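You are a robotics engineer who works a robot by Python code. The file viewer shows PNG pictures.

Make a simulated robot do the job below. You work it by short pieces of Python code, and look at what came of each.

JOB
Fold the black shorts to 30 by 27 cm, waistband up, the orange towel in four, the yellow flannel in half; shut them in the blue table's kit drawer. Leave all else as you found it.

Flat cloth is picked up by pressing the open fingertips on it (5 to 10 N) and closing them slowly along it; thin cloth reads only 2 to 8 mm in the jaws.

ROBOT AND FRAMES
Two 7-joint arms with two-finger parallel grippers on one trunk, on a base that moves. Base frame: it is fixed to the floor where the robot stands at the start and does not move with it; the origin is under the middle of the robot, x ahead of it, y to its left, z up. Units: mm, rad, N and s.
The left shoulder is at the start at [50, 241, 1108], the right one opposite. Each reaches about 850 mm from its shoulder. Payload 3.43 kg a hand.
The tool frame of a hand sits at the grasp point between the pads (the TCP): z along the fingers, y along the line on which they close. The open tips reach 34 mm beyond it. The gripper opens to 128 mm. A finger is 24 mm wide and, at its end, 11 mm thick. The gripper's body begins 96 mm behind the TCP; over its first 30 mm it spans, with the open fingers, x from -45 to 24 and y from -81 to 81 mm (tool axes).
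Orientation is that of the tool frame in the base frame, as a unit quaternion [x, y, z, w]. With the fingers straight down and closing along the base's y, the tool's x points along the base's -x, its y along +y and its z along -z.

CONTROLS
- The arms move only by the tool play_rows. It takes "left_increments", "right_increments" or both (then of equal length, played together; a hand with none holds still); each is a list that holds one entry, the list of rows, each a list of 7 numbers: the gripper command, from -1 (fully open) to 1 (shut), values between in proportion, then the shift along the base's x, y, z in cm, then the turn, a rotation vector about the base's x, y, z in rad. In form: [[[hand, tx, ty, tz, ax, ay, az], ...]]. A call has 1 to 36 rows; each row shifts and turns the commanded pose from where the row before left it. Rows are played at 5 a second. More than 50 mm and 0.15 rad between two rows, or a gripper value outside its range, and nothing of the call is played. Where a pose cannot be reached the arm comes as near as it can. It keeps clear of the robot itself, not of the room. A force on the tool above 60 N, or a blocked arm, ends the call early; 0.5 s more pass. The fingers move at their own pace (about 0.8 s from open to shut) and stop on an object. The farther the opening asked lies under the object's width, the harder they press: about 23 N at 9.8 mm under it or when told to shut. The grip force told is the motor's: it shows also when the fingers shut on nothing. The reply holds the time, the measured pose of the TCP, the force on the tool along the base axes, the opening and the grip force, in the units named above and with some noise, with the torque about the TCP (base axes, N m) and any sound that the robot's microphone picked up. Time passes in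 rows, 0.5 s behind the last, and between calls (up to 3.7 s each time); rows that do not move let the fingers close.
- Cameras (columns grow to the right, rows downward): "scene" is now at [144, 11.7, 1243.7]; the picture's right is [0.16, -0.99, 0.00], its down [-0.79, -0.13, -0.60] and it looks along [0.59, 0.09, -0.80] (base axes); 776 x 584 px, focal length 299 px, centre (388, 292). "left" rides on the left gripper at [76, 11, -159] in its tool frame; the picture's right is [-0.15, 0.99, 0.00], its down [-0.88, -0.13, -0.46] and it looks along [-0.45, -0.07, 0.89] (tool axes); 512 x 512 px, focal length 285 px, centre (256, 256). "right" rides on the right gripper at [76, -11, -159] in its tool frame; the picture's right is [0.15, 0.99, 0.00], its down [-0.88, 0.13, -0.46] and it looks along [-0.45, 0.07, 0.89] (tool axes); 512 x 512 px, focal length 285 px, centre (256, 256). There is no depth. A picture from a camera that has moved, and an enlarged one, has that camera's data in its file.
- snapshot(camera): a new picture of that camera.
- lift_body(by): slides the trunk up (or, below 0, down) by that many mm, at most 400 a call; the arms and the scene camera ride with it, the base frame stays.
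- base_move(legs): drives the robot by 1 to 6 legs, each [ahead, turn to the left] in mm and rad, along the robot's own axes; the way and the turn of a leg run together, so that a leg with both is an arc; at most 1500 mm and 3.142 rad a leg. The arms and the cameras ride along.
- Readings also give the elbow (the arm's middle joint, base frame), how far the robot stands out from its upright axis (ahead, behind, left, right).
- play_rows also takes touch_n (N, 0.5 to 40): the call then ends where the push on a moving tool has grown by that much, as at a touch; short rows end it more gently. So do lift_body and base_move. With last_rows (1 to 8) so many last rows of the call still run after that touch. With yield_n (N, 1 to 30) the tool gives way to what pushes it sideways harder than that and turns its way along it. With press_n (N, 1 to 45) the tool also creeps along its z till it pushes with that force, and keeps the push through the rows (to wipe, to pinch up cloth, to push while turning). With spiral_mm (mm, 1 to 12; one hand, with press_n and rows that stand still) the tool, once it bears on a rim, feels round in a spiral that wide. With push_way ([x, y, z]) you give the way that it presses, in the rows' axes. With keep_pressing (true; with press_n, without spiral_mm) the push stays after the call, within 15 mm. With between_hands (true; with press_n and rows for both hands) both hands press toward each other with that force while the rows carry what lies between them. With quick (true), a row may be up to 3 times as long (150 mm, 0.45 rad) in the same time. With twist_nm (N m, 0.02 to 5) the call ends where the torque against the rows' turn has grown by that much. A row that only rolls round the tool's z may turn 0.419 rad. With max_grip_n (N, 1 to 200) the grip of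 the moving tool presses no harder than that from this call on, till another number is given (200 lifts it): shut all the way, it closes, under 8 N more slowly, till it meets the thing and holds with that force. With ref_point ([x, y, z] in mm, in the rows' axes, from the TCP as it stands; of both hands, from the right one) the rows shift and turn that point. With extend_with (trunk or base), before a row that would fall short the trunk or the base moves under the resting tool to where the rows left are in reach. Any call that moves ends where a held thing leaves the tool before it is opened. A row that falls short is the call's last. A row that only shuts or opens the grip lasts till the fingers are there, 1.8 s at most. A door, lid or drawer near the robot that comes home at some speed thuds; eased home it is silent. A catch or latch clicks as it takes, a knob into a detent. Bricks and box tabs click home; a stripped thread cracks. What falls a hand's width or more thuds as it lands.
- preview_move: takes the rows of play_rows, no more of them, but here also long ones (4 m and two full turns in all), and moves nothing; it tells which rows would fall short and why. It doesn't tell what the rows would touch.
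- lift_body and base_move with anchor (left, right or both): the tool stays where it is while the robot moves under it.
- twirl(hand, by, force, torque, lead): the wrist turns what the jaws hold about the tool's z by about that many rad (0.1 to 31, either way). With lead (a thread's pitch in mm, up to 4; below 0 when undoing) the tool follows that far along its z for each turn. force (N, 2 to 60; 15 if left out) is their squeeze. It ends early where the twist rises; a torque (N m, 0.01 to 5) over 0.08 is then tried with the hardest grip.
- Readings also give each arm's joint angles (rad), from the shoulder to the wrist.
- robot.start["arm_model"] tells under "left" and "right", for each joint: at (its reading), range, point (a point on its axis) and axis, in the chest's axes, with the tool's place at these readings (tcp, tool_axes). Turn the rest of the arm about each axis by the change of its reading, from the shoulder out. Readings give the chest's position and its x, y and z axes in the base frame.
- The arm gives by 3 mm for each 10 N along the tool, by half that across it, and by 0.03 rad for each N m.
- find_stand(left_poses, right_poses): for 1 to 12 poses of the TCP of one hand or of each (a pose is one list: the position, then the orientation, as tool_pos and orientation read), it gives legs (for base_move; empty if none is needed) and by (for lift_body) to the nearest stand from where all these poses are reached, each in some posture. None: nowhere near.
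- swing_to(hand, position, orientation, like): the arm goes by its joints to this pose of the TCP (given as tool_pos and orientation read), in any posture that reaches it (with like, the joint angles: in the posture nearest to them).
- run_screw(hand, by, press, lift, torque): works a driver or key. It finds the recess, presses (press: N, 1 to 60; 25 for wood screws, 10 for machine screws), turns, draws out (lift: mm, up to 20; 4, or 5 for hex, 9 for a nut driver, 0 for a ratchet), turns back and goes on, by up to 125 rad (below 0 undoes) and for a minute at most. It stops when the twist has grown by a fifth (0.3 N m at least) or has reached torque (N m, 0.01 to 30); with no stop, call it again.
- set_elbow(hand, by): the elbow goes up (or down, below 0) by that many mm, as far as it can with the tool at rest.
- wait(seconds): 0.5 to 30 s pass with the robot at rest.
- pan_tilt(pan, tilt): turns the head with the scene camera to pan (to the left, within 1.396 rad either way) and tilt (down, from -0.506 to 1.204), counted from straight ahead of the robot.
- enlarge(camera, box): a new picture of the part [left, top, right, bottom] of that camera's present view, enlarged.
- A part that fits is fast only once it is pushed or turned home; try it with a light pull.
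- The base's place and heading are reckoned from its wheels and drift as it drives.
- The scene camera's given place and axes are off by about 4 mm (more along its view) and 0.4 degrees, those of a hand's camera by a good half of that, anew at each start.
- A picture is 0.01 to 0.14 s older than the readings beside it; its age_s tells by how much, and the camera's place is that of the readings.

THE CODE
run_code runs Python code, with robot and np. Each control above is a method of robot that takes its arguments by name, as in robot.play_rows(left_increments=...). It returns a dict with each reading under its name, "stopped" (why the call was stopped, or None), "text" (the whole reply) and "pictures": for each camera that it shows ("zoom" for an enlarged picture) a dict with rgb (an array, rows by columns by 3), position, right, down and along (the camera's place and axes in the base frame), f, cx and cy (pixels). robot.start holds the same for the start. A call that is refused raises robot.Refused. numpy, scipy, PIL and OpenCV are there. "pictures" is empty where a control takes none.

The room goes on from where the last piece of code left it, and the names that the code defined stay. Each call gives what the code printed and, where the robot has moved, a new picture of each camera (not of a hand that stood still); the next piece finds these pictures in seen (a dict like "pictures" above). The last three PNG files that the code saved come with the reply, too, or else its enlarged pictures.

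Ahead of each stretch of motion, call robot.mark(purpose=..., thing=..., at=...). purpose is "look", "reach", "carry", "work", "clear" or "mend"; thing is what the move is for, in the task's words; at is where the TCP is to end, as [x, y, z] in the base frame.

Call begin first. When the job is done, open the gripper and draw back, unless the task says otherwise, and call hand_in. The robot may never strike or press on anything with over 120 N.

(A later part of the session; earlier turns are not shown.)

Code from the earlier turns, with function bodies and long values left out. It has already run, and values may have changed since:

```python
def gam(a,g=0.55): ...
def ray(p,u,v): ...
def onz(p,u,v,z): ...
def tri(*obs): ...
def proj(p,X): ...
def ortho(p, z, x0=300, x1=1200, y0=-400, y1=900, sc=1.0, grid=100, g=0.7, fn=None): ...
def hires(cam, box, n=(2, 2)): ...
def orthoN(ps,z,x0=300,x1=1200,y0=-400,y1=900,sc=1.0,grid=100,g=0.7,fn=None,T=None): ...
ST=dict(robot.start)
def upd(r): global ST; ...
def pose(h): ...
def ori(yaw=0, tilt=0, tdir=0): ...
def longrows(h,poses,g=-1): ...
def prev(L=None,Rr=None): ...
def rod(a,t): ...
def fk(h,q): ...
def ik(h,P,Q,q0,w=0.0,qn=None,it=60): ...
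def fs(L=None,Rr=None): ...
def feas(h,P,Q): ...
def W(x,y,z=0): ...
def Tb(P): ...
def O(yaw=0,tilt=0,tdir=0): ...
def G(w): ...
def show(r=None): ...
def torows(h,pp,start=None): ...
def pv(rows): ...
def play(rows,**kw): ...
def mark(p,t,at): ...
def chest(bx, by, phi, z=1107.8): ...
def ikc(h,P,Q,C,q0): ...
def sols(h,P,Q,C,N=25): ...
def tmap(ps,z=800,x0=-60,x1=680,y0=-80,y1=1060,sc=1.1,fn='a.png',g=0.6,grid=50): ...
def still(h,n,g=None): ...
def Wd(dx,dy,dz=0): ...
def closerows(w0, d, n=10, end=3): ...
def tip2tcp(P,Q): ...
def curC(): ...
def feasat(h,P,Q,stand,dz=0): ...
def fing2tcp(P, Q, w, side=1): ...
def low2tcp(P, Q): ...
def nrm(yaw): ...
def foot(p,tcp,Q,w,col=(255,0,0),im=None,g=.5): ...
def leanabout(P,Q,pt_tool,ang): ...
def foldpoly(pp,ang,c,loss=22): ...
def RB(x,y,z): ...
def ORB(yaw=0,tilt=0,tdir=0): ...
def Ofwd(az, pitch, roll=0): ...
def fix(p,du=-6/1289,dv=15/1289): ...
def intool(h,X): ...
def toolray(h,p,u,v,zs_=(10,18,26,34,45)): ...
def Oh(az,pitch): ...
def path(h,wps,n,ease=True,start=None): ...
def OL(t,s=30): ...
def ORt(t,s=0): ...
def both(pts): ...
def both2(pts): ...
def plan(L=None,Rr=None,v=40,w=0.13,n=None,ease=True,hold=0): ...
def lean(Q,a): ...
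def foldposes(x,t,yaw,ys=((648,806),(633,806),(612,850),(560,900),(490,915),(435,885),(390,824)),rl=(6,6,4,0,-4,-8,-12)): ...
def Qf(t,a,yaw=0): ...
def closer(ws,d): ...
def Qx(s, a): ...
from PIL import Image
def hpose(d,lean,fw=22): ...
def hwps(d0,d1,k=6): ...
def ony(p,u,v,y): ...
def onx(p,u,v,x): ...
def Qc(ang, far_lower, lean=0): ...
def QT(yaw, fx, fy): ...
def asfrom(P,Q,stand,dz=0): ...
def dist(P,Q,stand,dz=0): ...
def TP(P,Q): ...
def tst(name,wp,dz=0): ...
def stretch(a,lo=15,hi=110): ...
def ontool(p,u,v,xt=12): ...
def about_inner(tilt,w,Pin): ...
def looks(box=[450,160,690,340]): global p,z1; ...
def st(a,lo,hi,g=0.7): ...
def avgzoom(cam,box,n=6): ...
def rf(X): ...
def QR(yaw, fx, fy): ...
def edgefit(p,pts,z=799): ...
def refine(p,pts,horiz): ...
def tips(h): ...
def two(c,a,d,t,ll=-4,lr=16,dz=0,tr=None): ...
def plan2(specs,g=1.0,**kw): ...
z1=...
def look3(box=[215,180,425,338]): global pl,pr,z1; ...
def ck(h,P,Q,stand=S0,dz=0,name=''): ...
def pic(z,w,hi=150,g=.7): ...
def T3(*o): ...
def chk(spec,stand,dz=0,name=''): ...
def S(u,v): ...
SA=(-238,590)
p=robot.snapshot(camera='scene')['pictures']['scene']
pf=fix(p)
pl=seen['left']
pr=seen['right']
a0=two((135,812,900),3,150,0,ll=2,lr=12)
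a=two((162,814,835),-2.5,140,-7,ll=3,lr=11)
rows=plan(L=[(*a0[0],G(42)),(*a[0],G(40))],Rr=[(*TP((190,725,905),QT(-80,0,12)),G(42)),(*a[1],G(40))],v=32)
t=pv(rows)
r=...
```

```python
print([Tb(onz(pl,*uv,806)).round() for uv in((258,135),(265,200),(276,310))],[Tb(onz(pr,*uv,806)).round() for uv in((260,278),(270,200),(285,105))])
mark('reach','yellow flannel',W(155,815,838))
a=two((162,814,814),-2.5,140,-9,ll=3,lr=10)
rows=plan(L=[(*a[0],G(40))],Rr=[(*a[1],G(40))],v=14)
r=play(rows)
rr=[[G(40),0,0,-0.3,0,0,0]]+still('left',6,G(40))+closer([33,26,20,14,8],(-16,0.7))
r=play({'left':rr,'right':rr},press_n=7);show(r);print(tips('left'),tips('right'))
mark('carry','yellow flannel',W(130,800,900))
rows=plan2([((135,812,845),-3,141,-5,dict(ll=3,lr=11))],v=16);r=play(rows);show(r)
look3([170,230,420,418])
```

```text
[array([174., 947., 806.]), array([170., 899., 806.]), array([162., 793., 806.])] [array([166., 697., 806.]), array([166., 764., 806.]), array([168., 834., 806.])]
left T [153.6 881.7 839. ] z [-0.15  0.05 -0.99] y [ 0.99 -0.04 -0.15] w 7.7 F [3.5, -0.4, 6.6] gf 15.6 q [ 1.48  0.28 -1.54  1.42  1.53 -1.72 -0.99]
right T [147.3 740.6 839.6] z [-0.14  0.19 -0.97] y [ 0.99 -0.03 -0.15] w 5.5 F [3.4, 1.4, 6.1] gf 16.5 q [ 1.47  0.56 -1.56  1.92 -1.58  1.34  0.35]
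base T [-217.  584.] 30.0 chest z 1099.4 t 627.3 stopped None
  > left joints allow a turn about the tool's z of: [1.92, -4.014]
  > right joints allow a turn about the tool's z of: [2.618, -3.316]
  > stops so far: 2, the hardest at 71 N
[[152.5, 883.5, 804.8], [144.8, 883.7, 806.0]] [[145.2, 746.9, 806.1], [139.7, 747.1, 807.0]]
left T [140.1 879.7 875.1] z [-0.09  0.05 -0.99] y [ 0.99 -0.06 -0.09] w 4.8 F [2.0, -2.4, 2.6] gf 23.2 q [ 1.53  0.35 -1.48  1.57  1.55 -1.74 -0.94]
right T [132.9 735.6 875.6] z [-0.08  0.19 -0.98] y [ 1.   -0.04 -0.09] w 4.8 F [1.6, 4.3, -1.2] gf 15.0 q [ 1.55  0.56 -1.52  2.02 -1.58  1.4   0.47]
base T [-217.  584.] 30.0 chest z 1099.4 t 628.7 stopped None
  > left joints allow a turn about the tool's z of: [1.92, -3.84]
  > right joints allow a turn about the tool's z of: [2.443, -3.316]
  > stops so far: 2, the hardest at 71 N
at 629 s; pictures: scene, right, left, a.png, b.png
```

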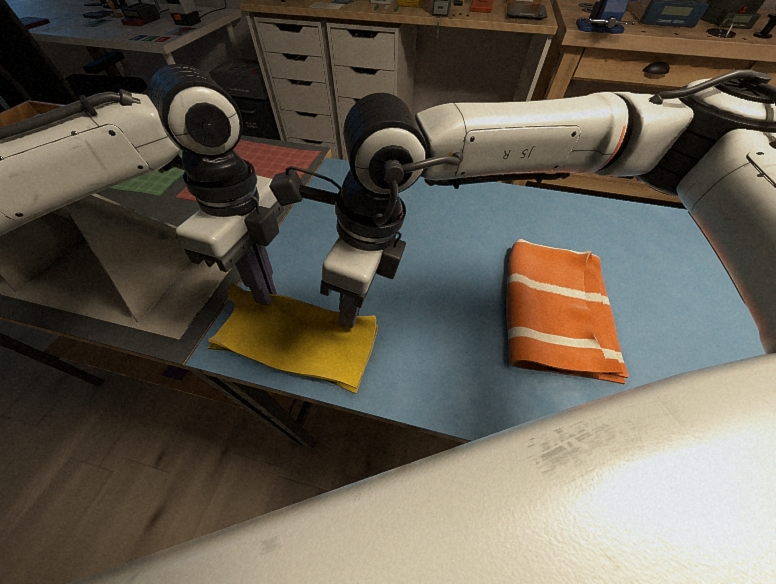

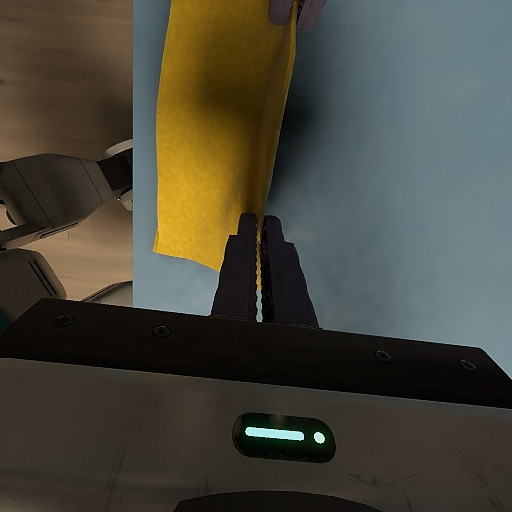

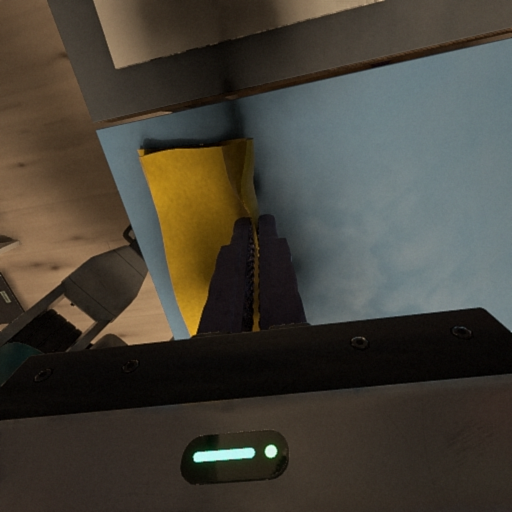

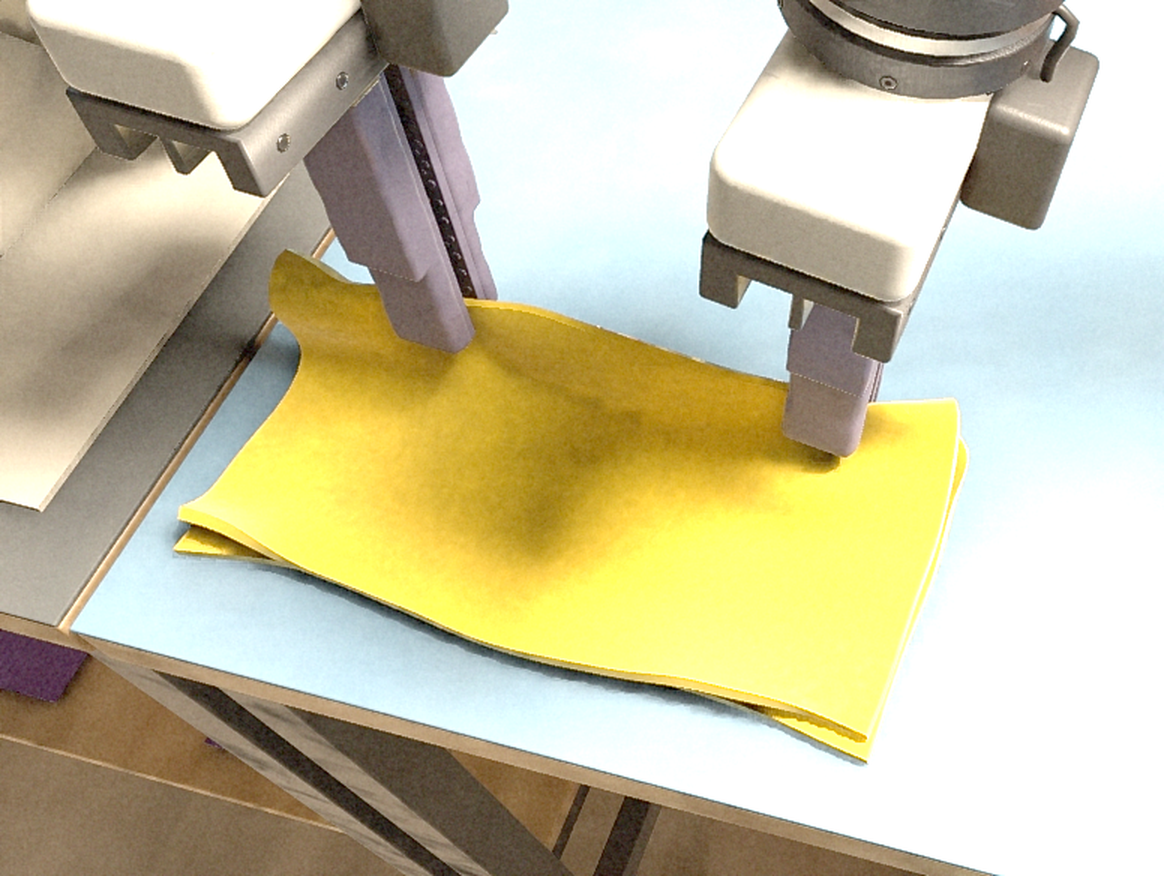

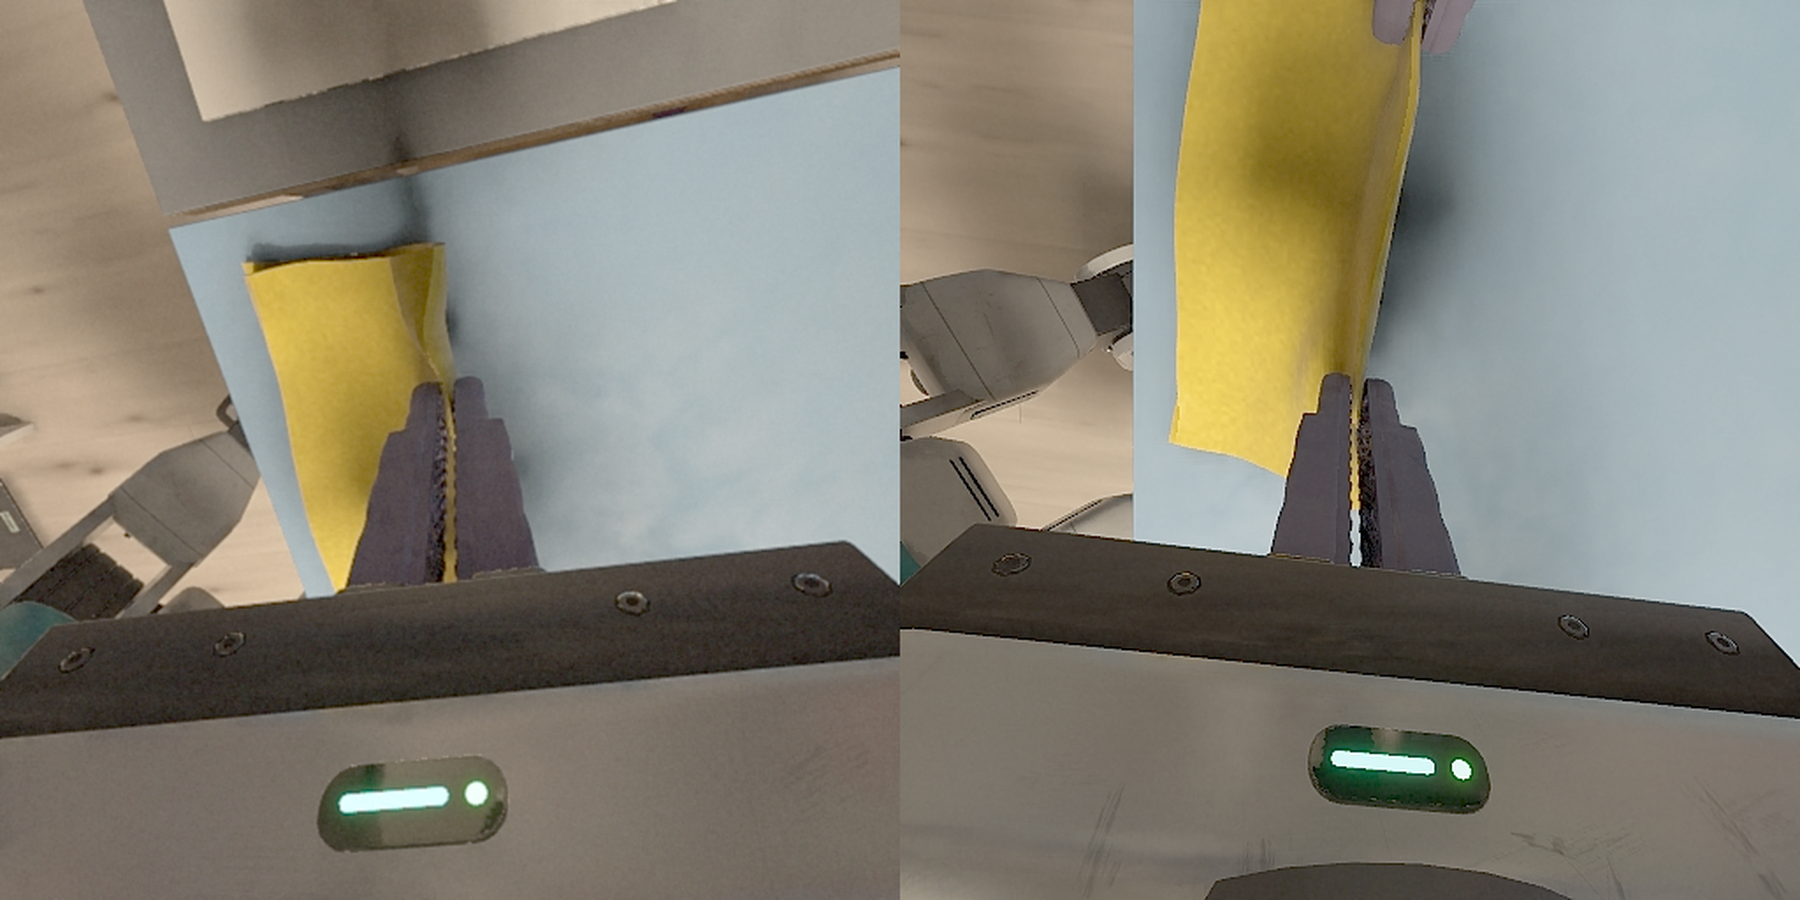

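```python
mark('carry','yellow flannel',W(250,380,1000))
rows=plan2([((125,795,925),-10,141,0,dict(ll=3,lr=12)),((185,700,968),-45,141,4,dict(ll=5,lr=14))],v=32)
t=pv(rows)
if 'every row' in t:
    r=play(rows);E=Tb(np.array(ST['left_elbow']));print('elbow',E.round(),np.hypot(E[0]+217,E[1]-584))
    if np.hypot(E[0]+217,E[1]-584)<440:
        r=upd(robot.base_move(legs=[[0,-0.75]]))
        rows=plan2([((248,372,962),-93,141,12,dict(ll=6,lr=14))],v=30)
        t=pv(rows)
        if 'every row' in t: r=play(rows)
    show(r)
look3([130,120,530,420])
```

```text
preview 11 rows: every row is in reach
elbow [ -17.  935. 1167.] 404.15522429833345
preview 5 rows: every row is in reach
left T [314.9 375.7 995.1] z [ 0.09 -0.21 -0.97] y [-0.06 -0.98  0.2 ] w 4.3 F [0.2, 1.7, 4.5] gf 22.7 q [ 1.73 -0.12 -1.36  0.83  1.55 -1.59 -2.02]
right T [170.  382.4 994.1] z [ 0.22 -0.21 -0.95] y [-0.07 -0.98  0.2 ] w 4.8 F [-1.6, -0.9, -2.0] gf 14.6 q [ 1.9   0.49 -1.52  1.96 -1.52  1.77  1.27]
base T [-221.  583.] -12.8 chest z 1099.5 t 635.6 stopped None
  > left joints allow a turn about the tool's z of: [0.873, -4.887]
  > right joints allow a turn about the tool's z of: [1.745, -4.189]
  > stops so far: 2, the hardest at 71 N
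at 637 s; pictures: scene, right, left, a.png, b.png
```

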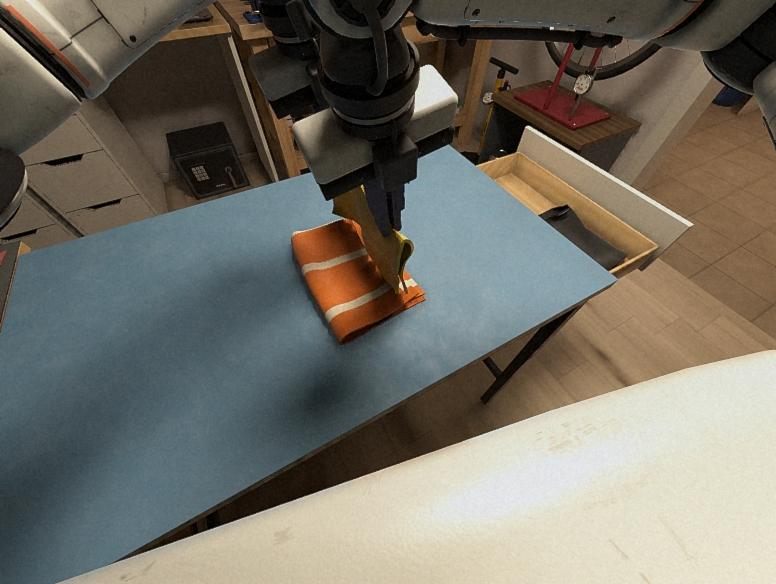

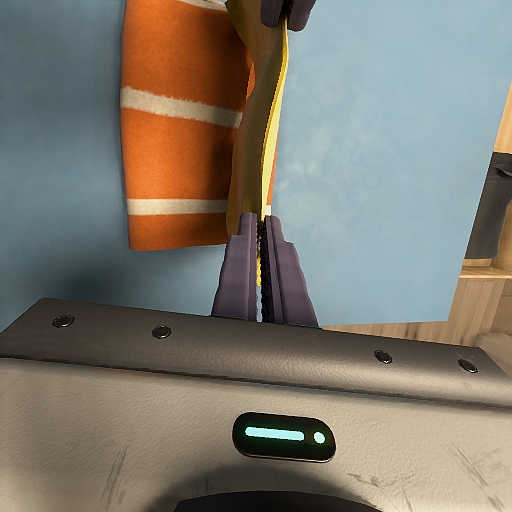

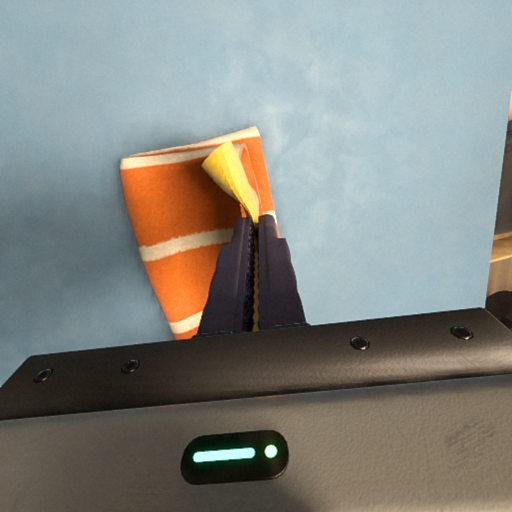

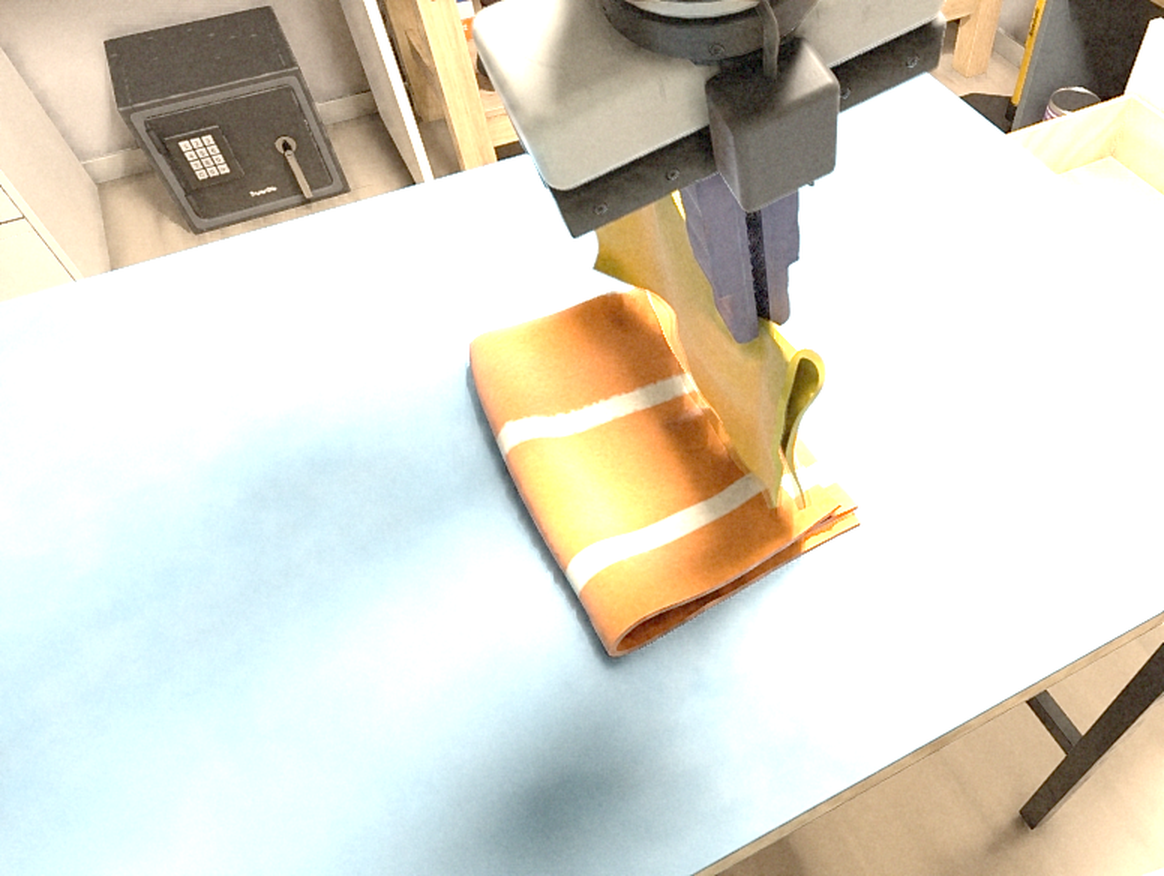

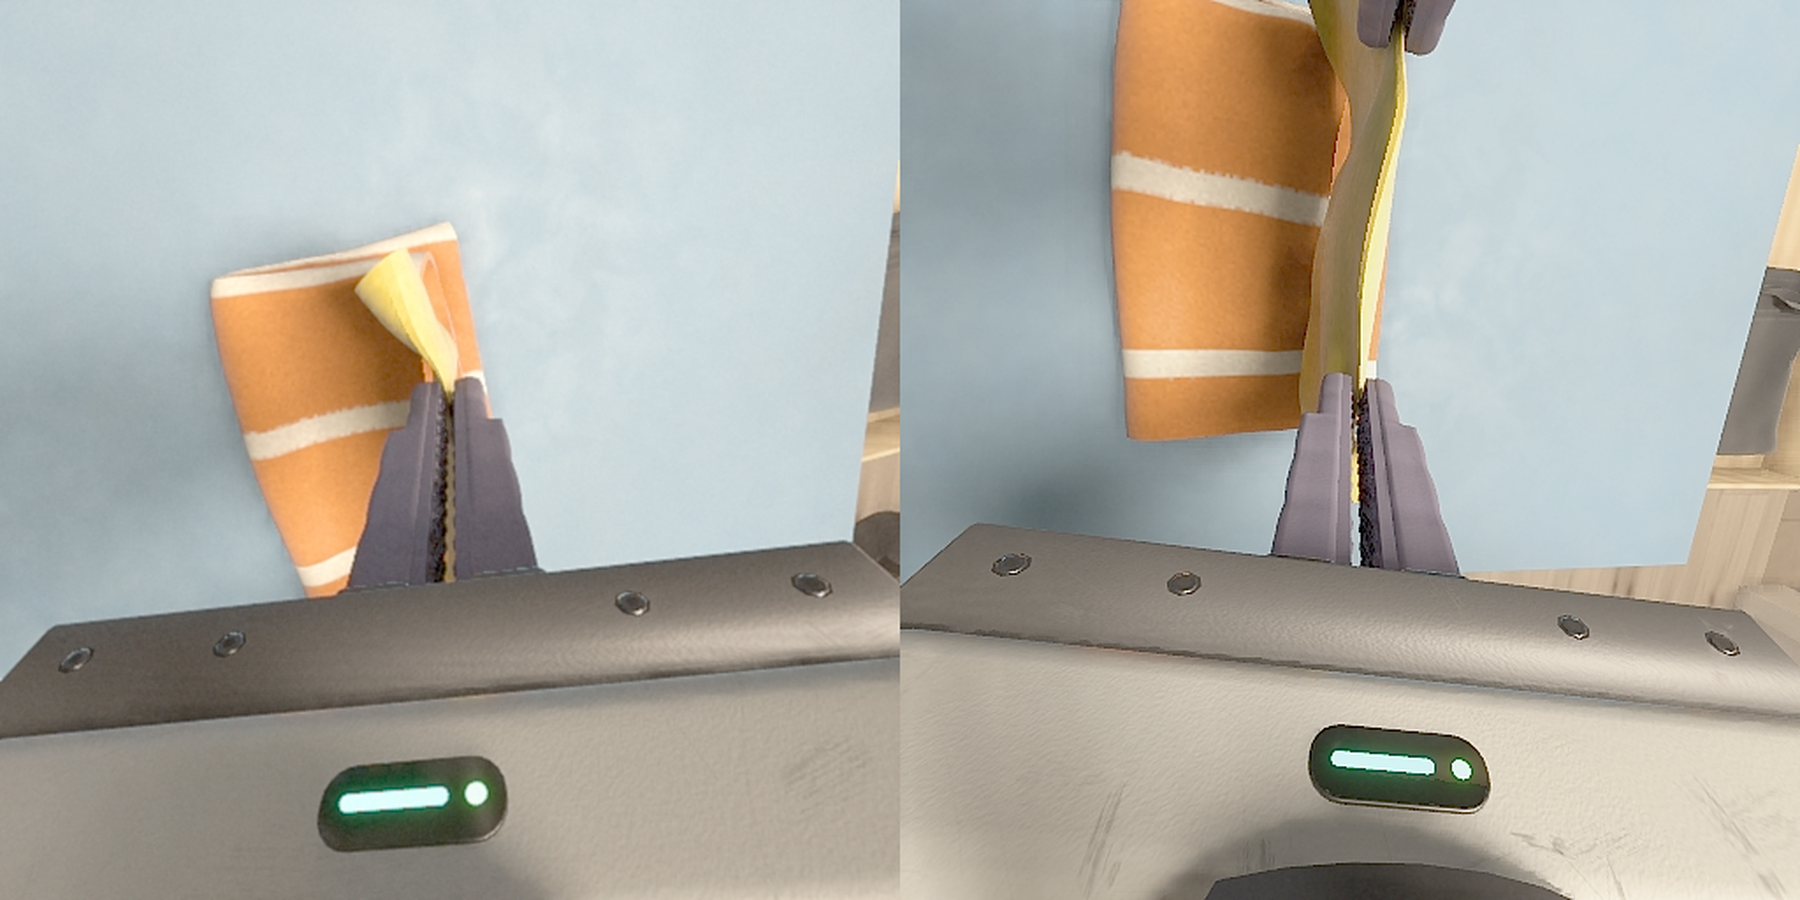

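```python
zf=fix(z1);k=z1['rgb'].shape[1]/1164,z1['rgb'].shape[0]/876
print('crease R',[Tb(onz(pr,*uv,812)).round()[:2] for uv in((129,248),(126,200),(121,100),(123,20))])
print('crease L',[Tb(onz(pl,*uv,812)).round()[:2] for uv in((120,162),(125,205),(140,255),(172,330))],'far right',Tb(onz(pl,258,127,805)).round())
print('tri near corner',T3((pr,130,249),S(612,650)),'far corner',T3((pl,121,161),S(472,343)))
print('flannel low far',T3((pl,202,165),S(596,268)),'low near',T3((pr,226,232),S(775,505)))
```

```text
crease R [array([127., 490.]), array([182., 491.]), array([284., 491.]), array([356., 486.])]
crease L [array([386., 480.]), array([341., 492.]), array([279., 496.]), array([165., 493.])] far right [391. 321. 805.]
tri near corner (array([128., 488., 818.]), [np.float64(0.7), np.float64(0.7)]) far corner (array([386., 476., 819.]), [np.float64(1.2), np.float64(1.2)])
flannel low far (array([364., 391., 863.]), [np.float64(4.5), np.float64(4.5)]) low near (array([153., 378., 841.]), [np.float64(3.0), np.float64(3.0)])
at 637 s; pictures: none, as the robot has not moved
```

```python
mark('carry','yellow flannel',W(248,485,872))
o1=dict(ll=6,lr=14)
rows=plan2([((248,364,946),-92,141,12,o1),((248,390,924),-92,141,12,o1),((248,428,890),-91,141,13,o1),((248,466,855),-91,141,14,o1),((248,486,839),-91,141,14,o1)],v=17)
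t=pv(rows)
if 'every row' in t:
    r=play(rows);show(r)
look3([230,180,470,360])
```

```text
preview 14 rows: every row is in reach
left T [315.4 492.6 871.7] z [ 0.1  -0.25 -0.96] y [-0.03 -0.97  0.25] w 4.3 F [-0.6, 1.2, 2.9] gf 22.9 q [ 1.5   0.37 -1.46  1.45  1.47 -1.37 -1.86]
right T [169.9 495.8 870.8] z [ 0.24 -0.24 -0.94] y [-0.05 -0.97  0.23] w 4.8 F [-1.7, -4.3, 0.3] gf 15.0 q [ 1.7   0.1  -1.71  1.84 -1.73  1.64  1.54]
base T [-221.  583.] -12.8 chest z 1099.6 t 640.1 stopped None
  > left joints allow a turn about the tool's z of: [1.047, -4.887]
  > right joints allow a turn about the tool's z of: [1.571, -4.538]
  > stops so far: 2, the hardest at 71 N
at 640 s; pictures: scene, right, left, a.png, b.png
```

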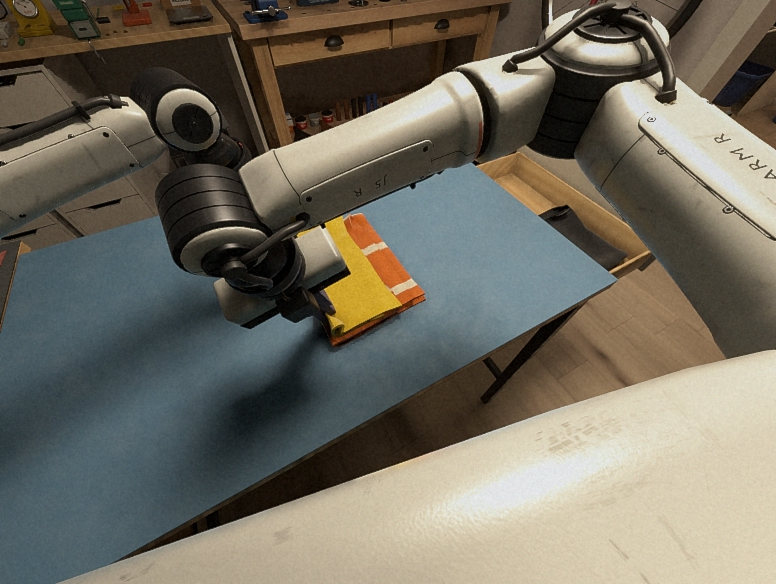

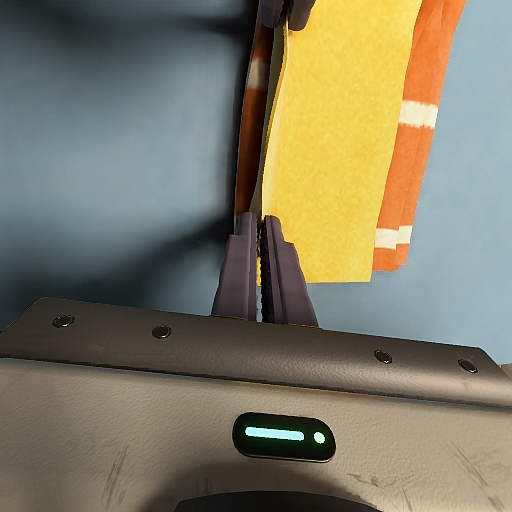

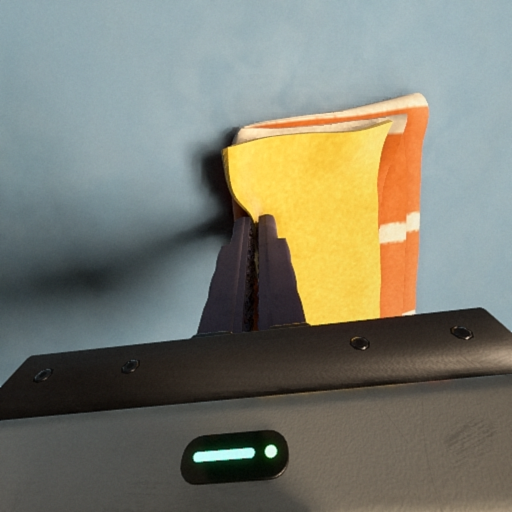

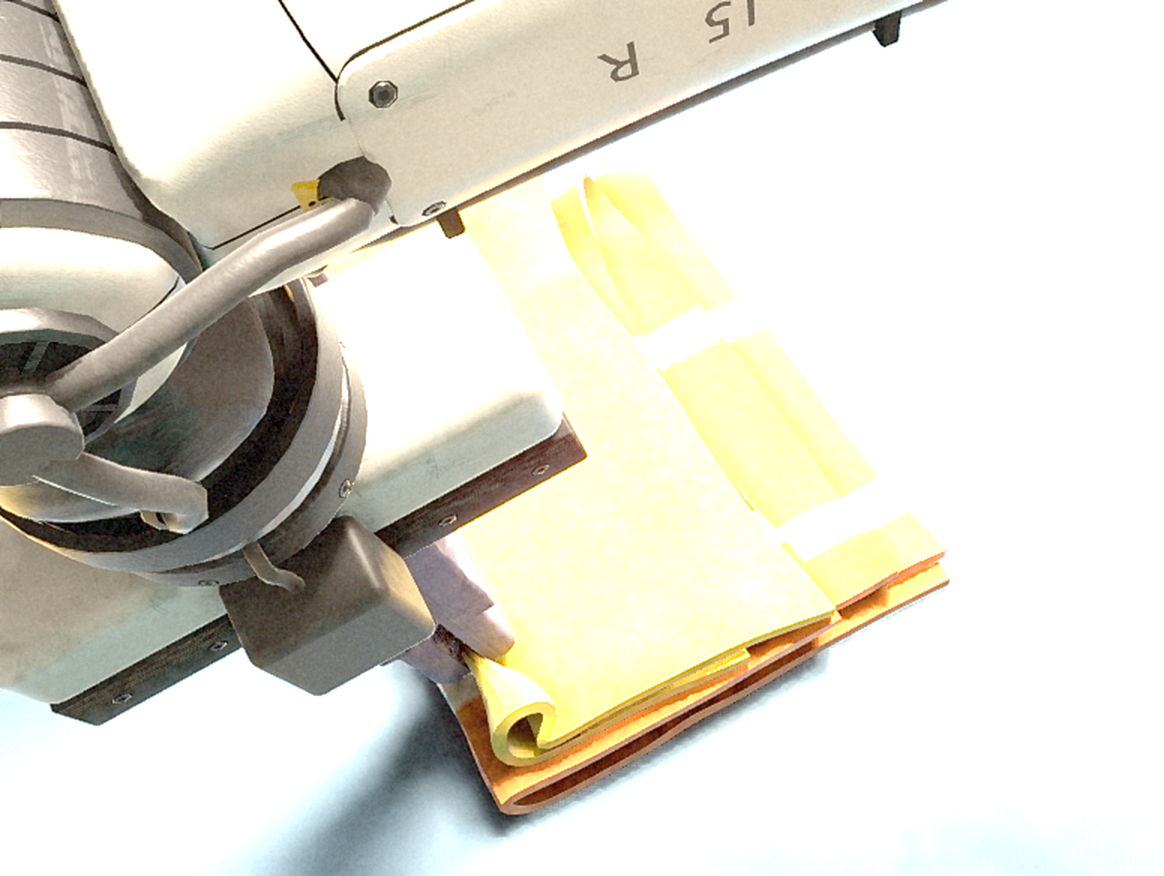

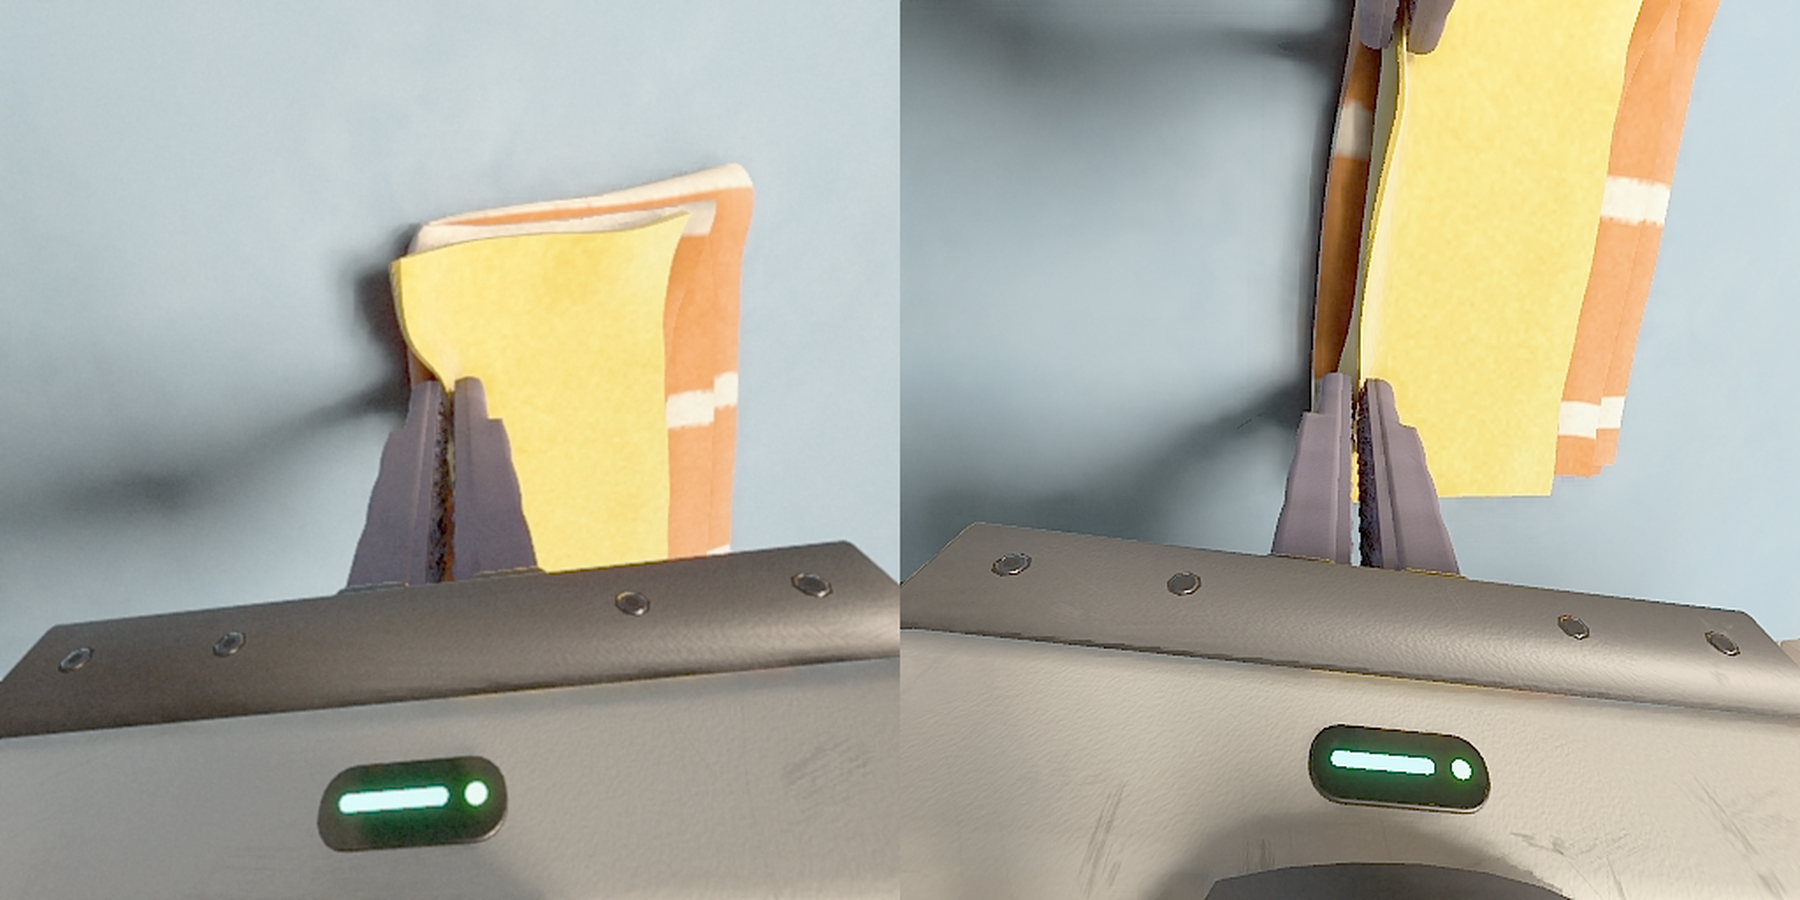

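```python
zs=avgzoom('scene',[315,265,435,355],5);zl=avgzoom('left',[300,80,460,240],3);zr=avgzoom('right',[300,150,440,290],3)
Image.fromarray(st(zs['rgb'],0,230,.8)).resize((1164,876),Image.LANCZOS).save('a.png')
Image.fromarray(np.hstack([zl['rgb'].astype(np.uint8),zr['rgb'].astype(np.uint8)])).resize((1600,800),Image.LANCZOS).save('b.png')
_=tmap([pf],z=812,x0=90,x1=430,y0=280,y1=540,sc=3,fn='c.png',g=0.8,grid=20)
```

```text
at 640 s; pictures: a.png, b.png, c.png
```

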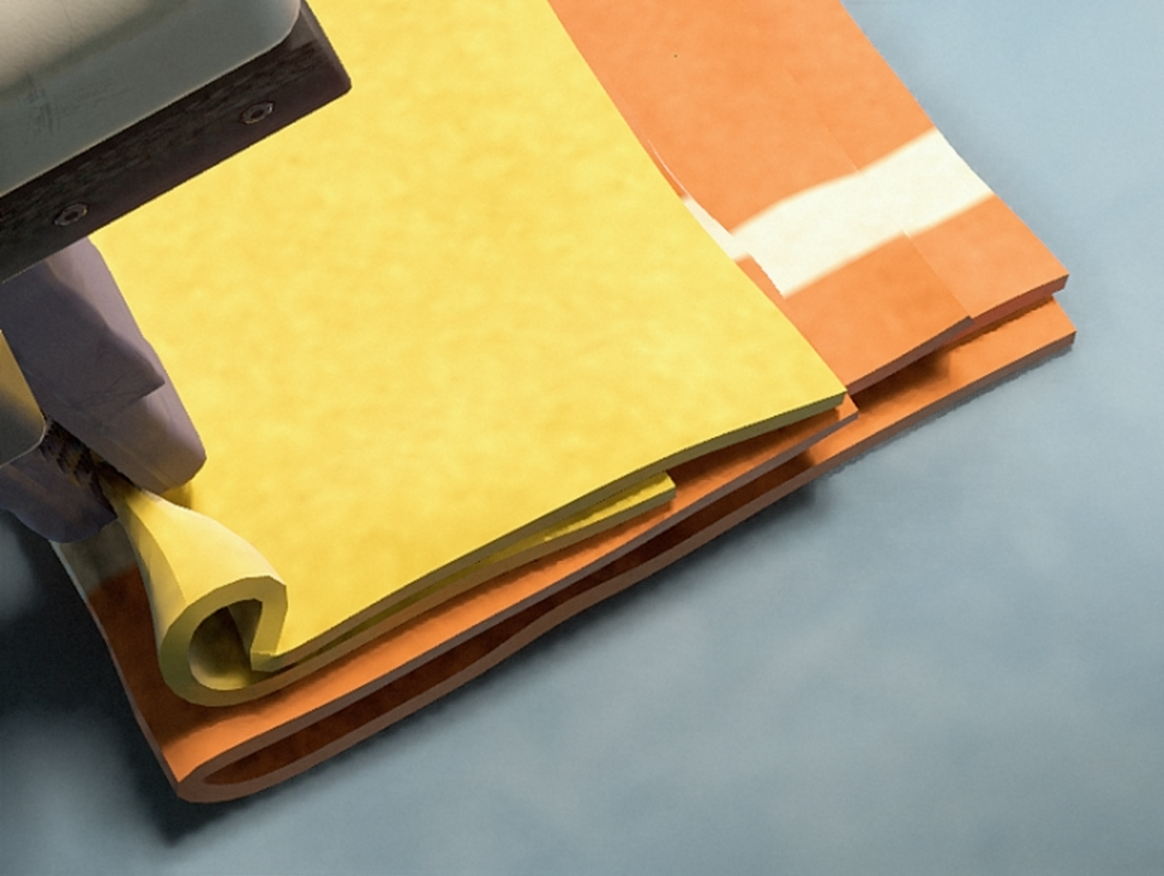

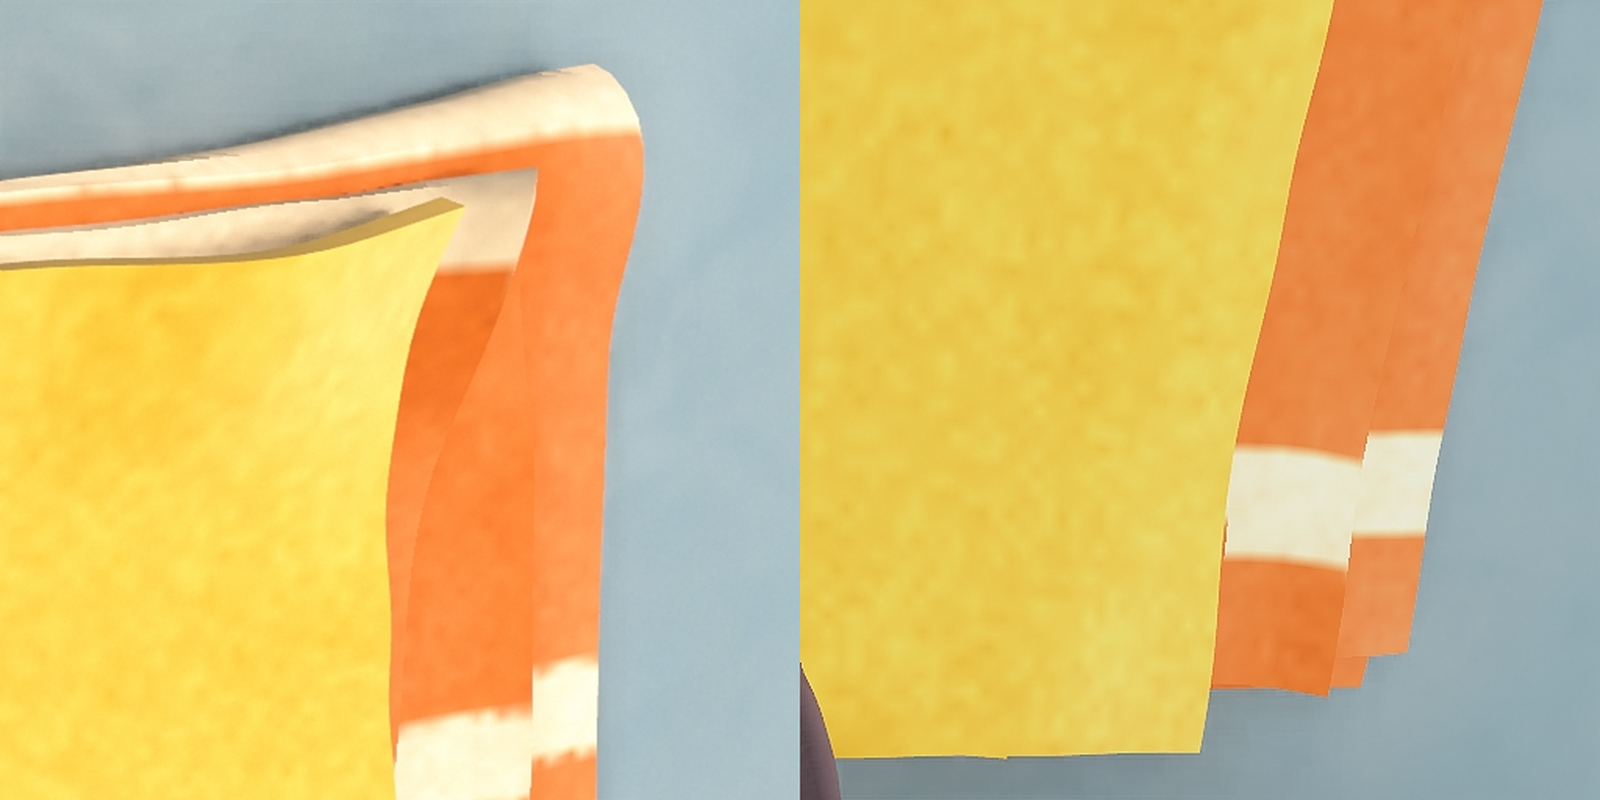

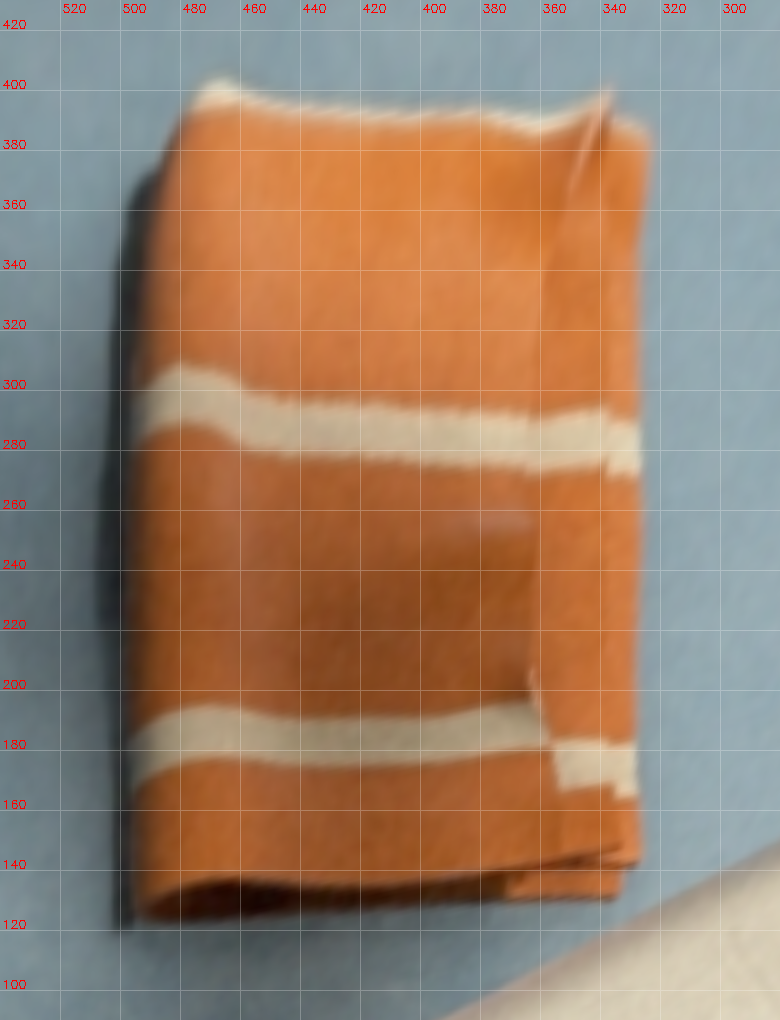

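```python
mark('mend','yellow flannel',W(248,400,872))
o1=dict(ll=6,lr=14)
rows=plan2([((248,470,900),-91,141,10,o1),((248,485,962),-91,141,5,o1),((248,535,955),-91,141,0,o1),((248,538,926),-91,141,-2,o1)],v=24)
t=pv(rows)
if 'every row' in t:
    r=play(rows)
    rows=plan2([((248,522,913),-91,141,-3,o1),((248,492,898),-91,141,-5,o1),((248,450,872),-91,141,-7,o1),((248,415,847),-91,141,-8,o1),((248,403,838),-91,141,-8,o1)],v=16)
    t=pv(rows)
    if 'every row' in t: r=play(rows)
    show(r)
look3([260,190,470,365])
zs=avgzoom('scene',[305,250,445,355],4);Image.fromarray(st(zs['rgb'],0,230,.8)).resize((1164,876),Image.LANCZOS).save('a.png')
```

```text
preview 15 rows: every row is in reach
preview 14 rows: left hand would fall short: row 13, 14 (row 13: the arm would meet the robot's body; short by 5.0 mm and 0.0 rad; no clear posture reaches the last pose from here; it does with the base 100.0 mm ahead and 0.0 to the left and the trunk moved by -150.0; it does with the tool turned by [-0.262, -0.035, -0.035] rad about the base axes; with extend_with the robot looks for a place from which the rows are in reach)
left T [314.8 536.  959.8] z [ 0.11  0.03 -0.99] y [-0.02 -1.   -0.03] w 4.3 F [0.9, 1.9, 2.9] gf 23.2 q [ 1.7   0.29 -1.46  1.35  1.55 -1.74 -1.88]
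right T [169.1 538.2 958.7] z [ 0.24  0.02 -0.97] y [-0.02 -1.   -0.03] w 4.8 F [1.0, 0.5, 0.1] gf 15.1 q [ 1.77  0.17 -1.48  1.85 -1.58  1.59  1.48]
base T [-221.  583.] -12.7 chest z 1099.4 t 643.6 stopped None
  > left joints allow a turn about the tool's z of: [1.047, -4.887]
  > right joints allow a turn about the tool's z of: [1.396, -4.363]
  > stops so far: 2, the hardest at 71 N
at 646 s; pictures: scene, right, left, b.png, a.png
```

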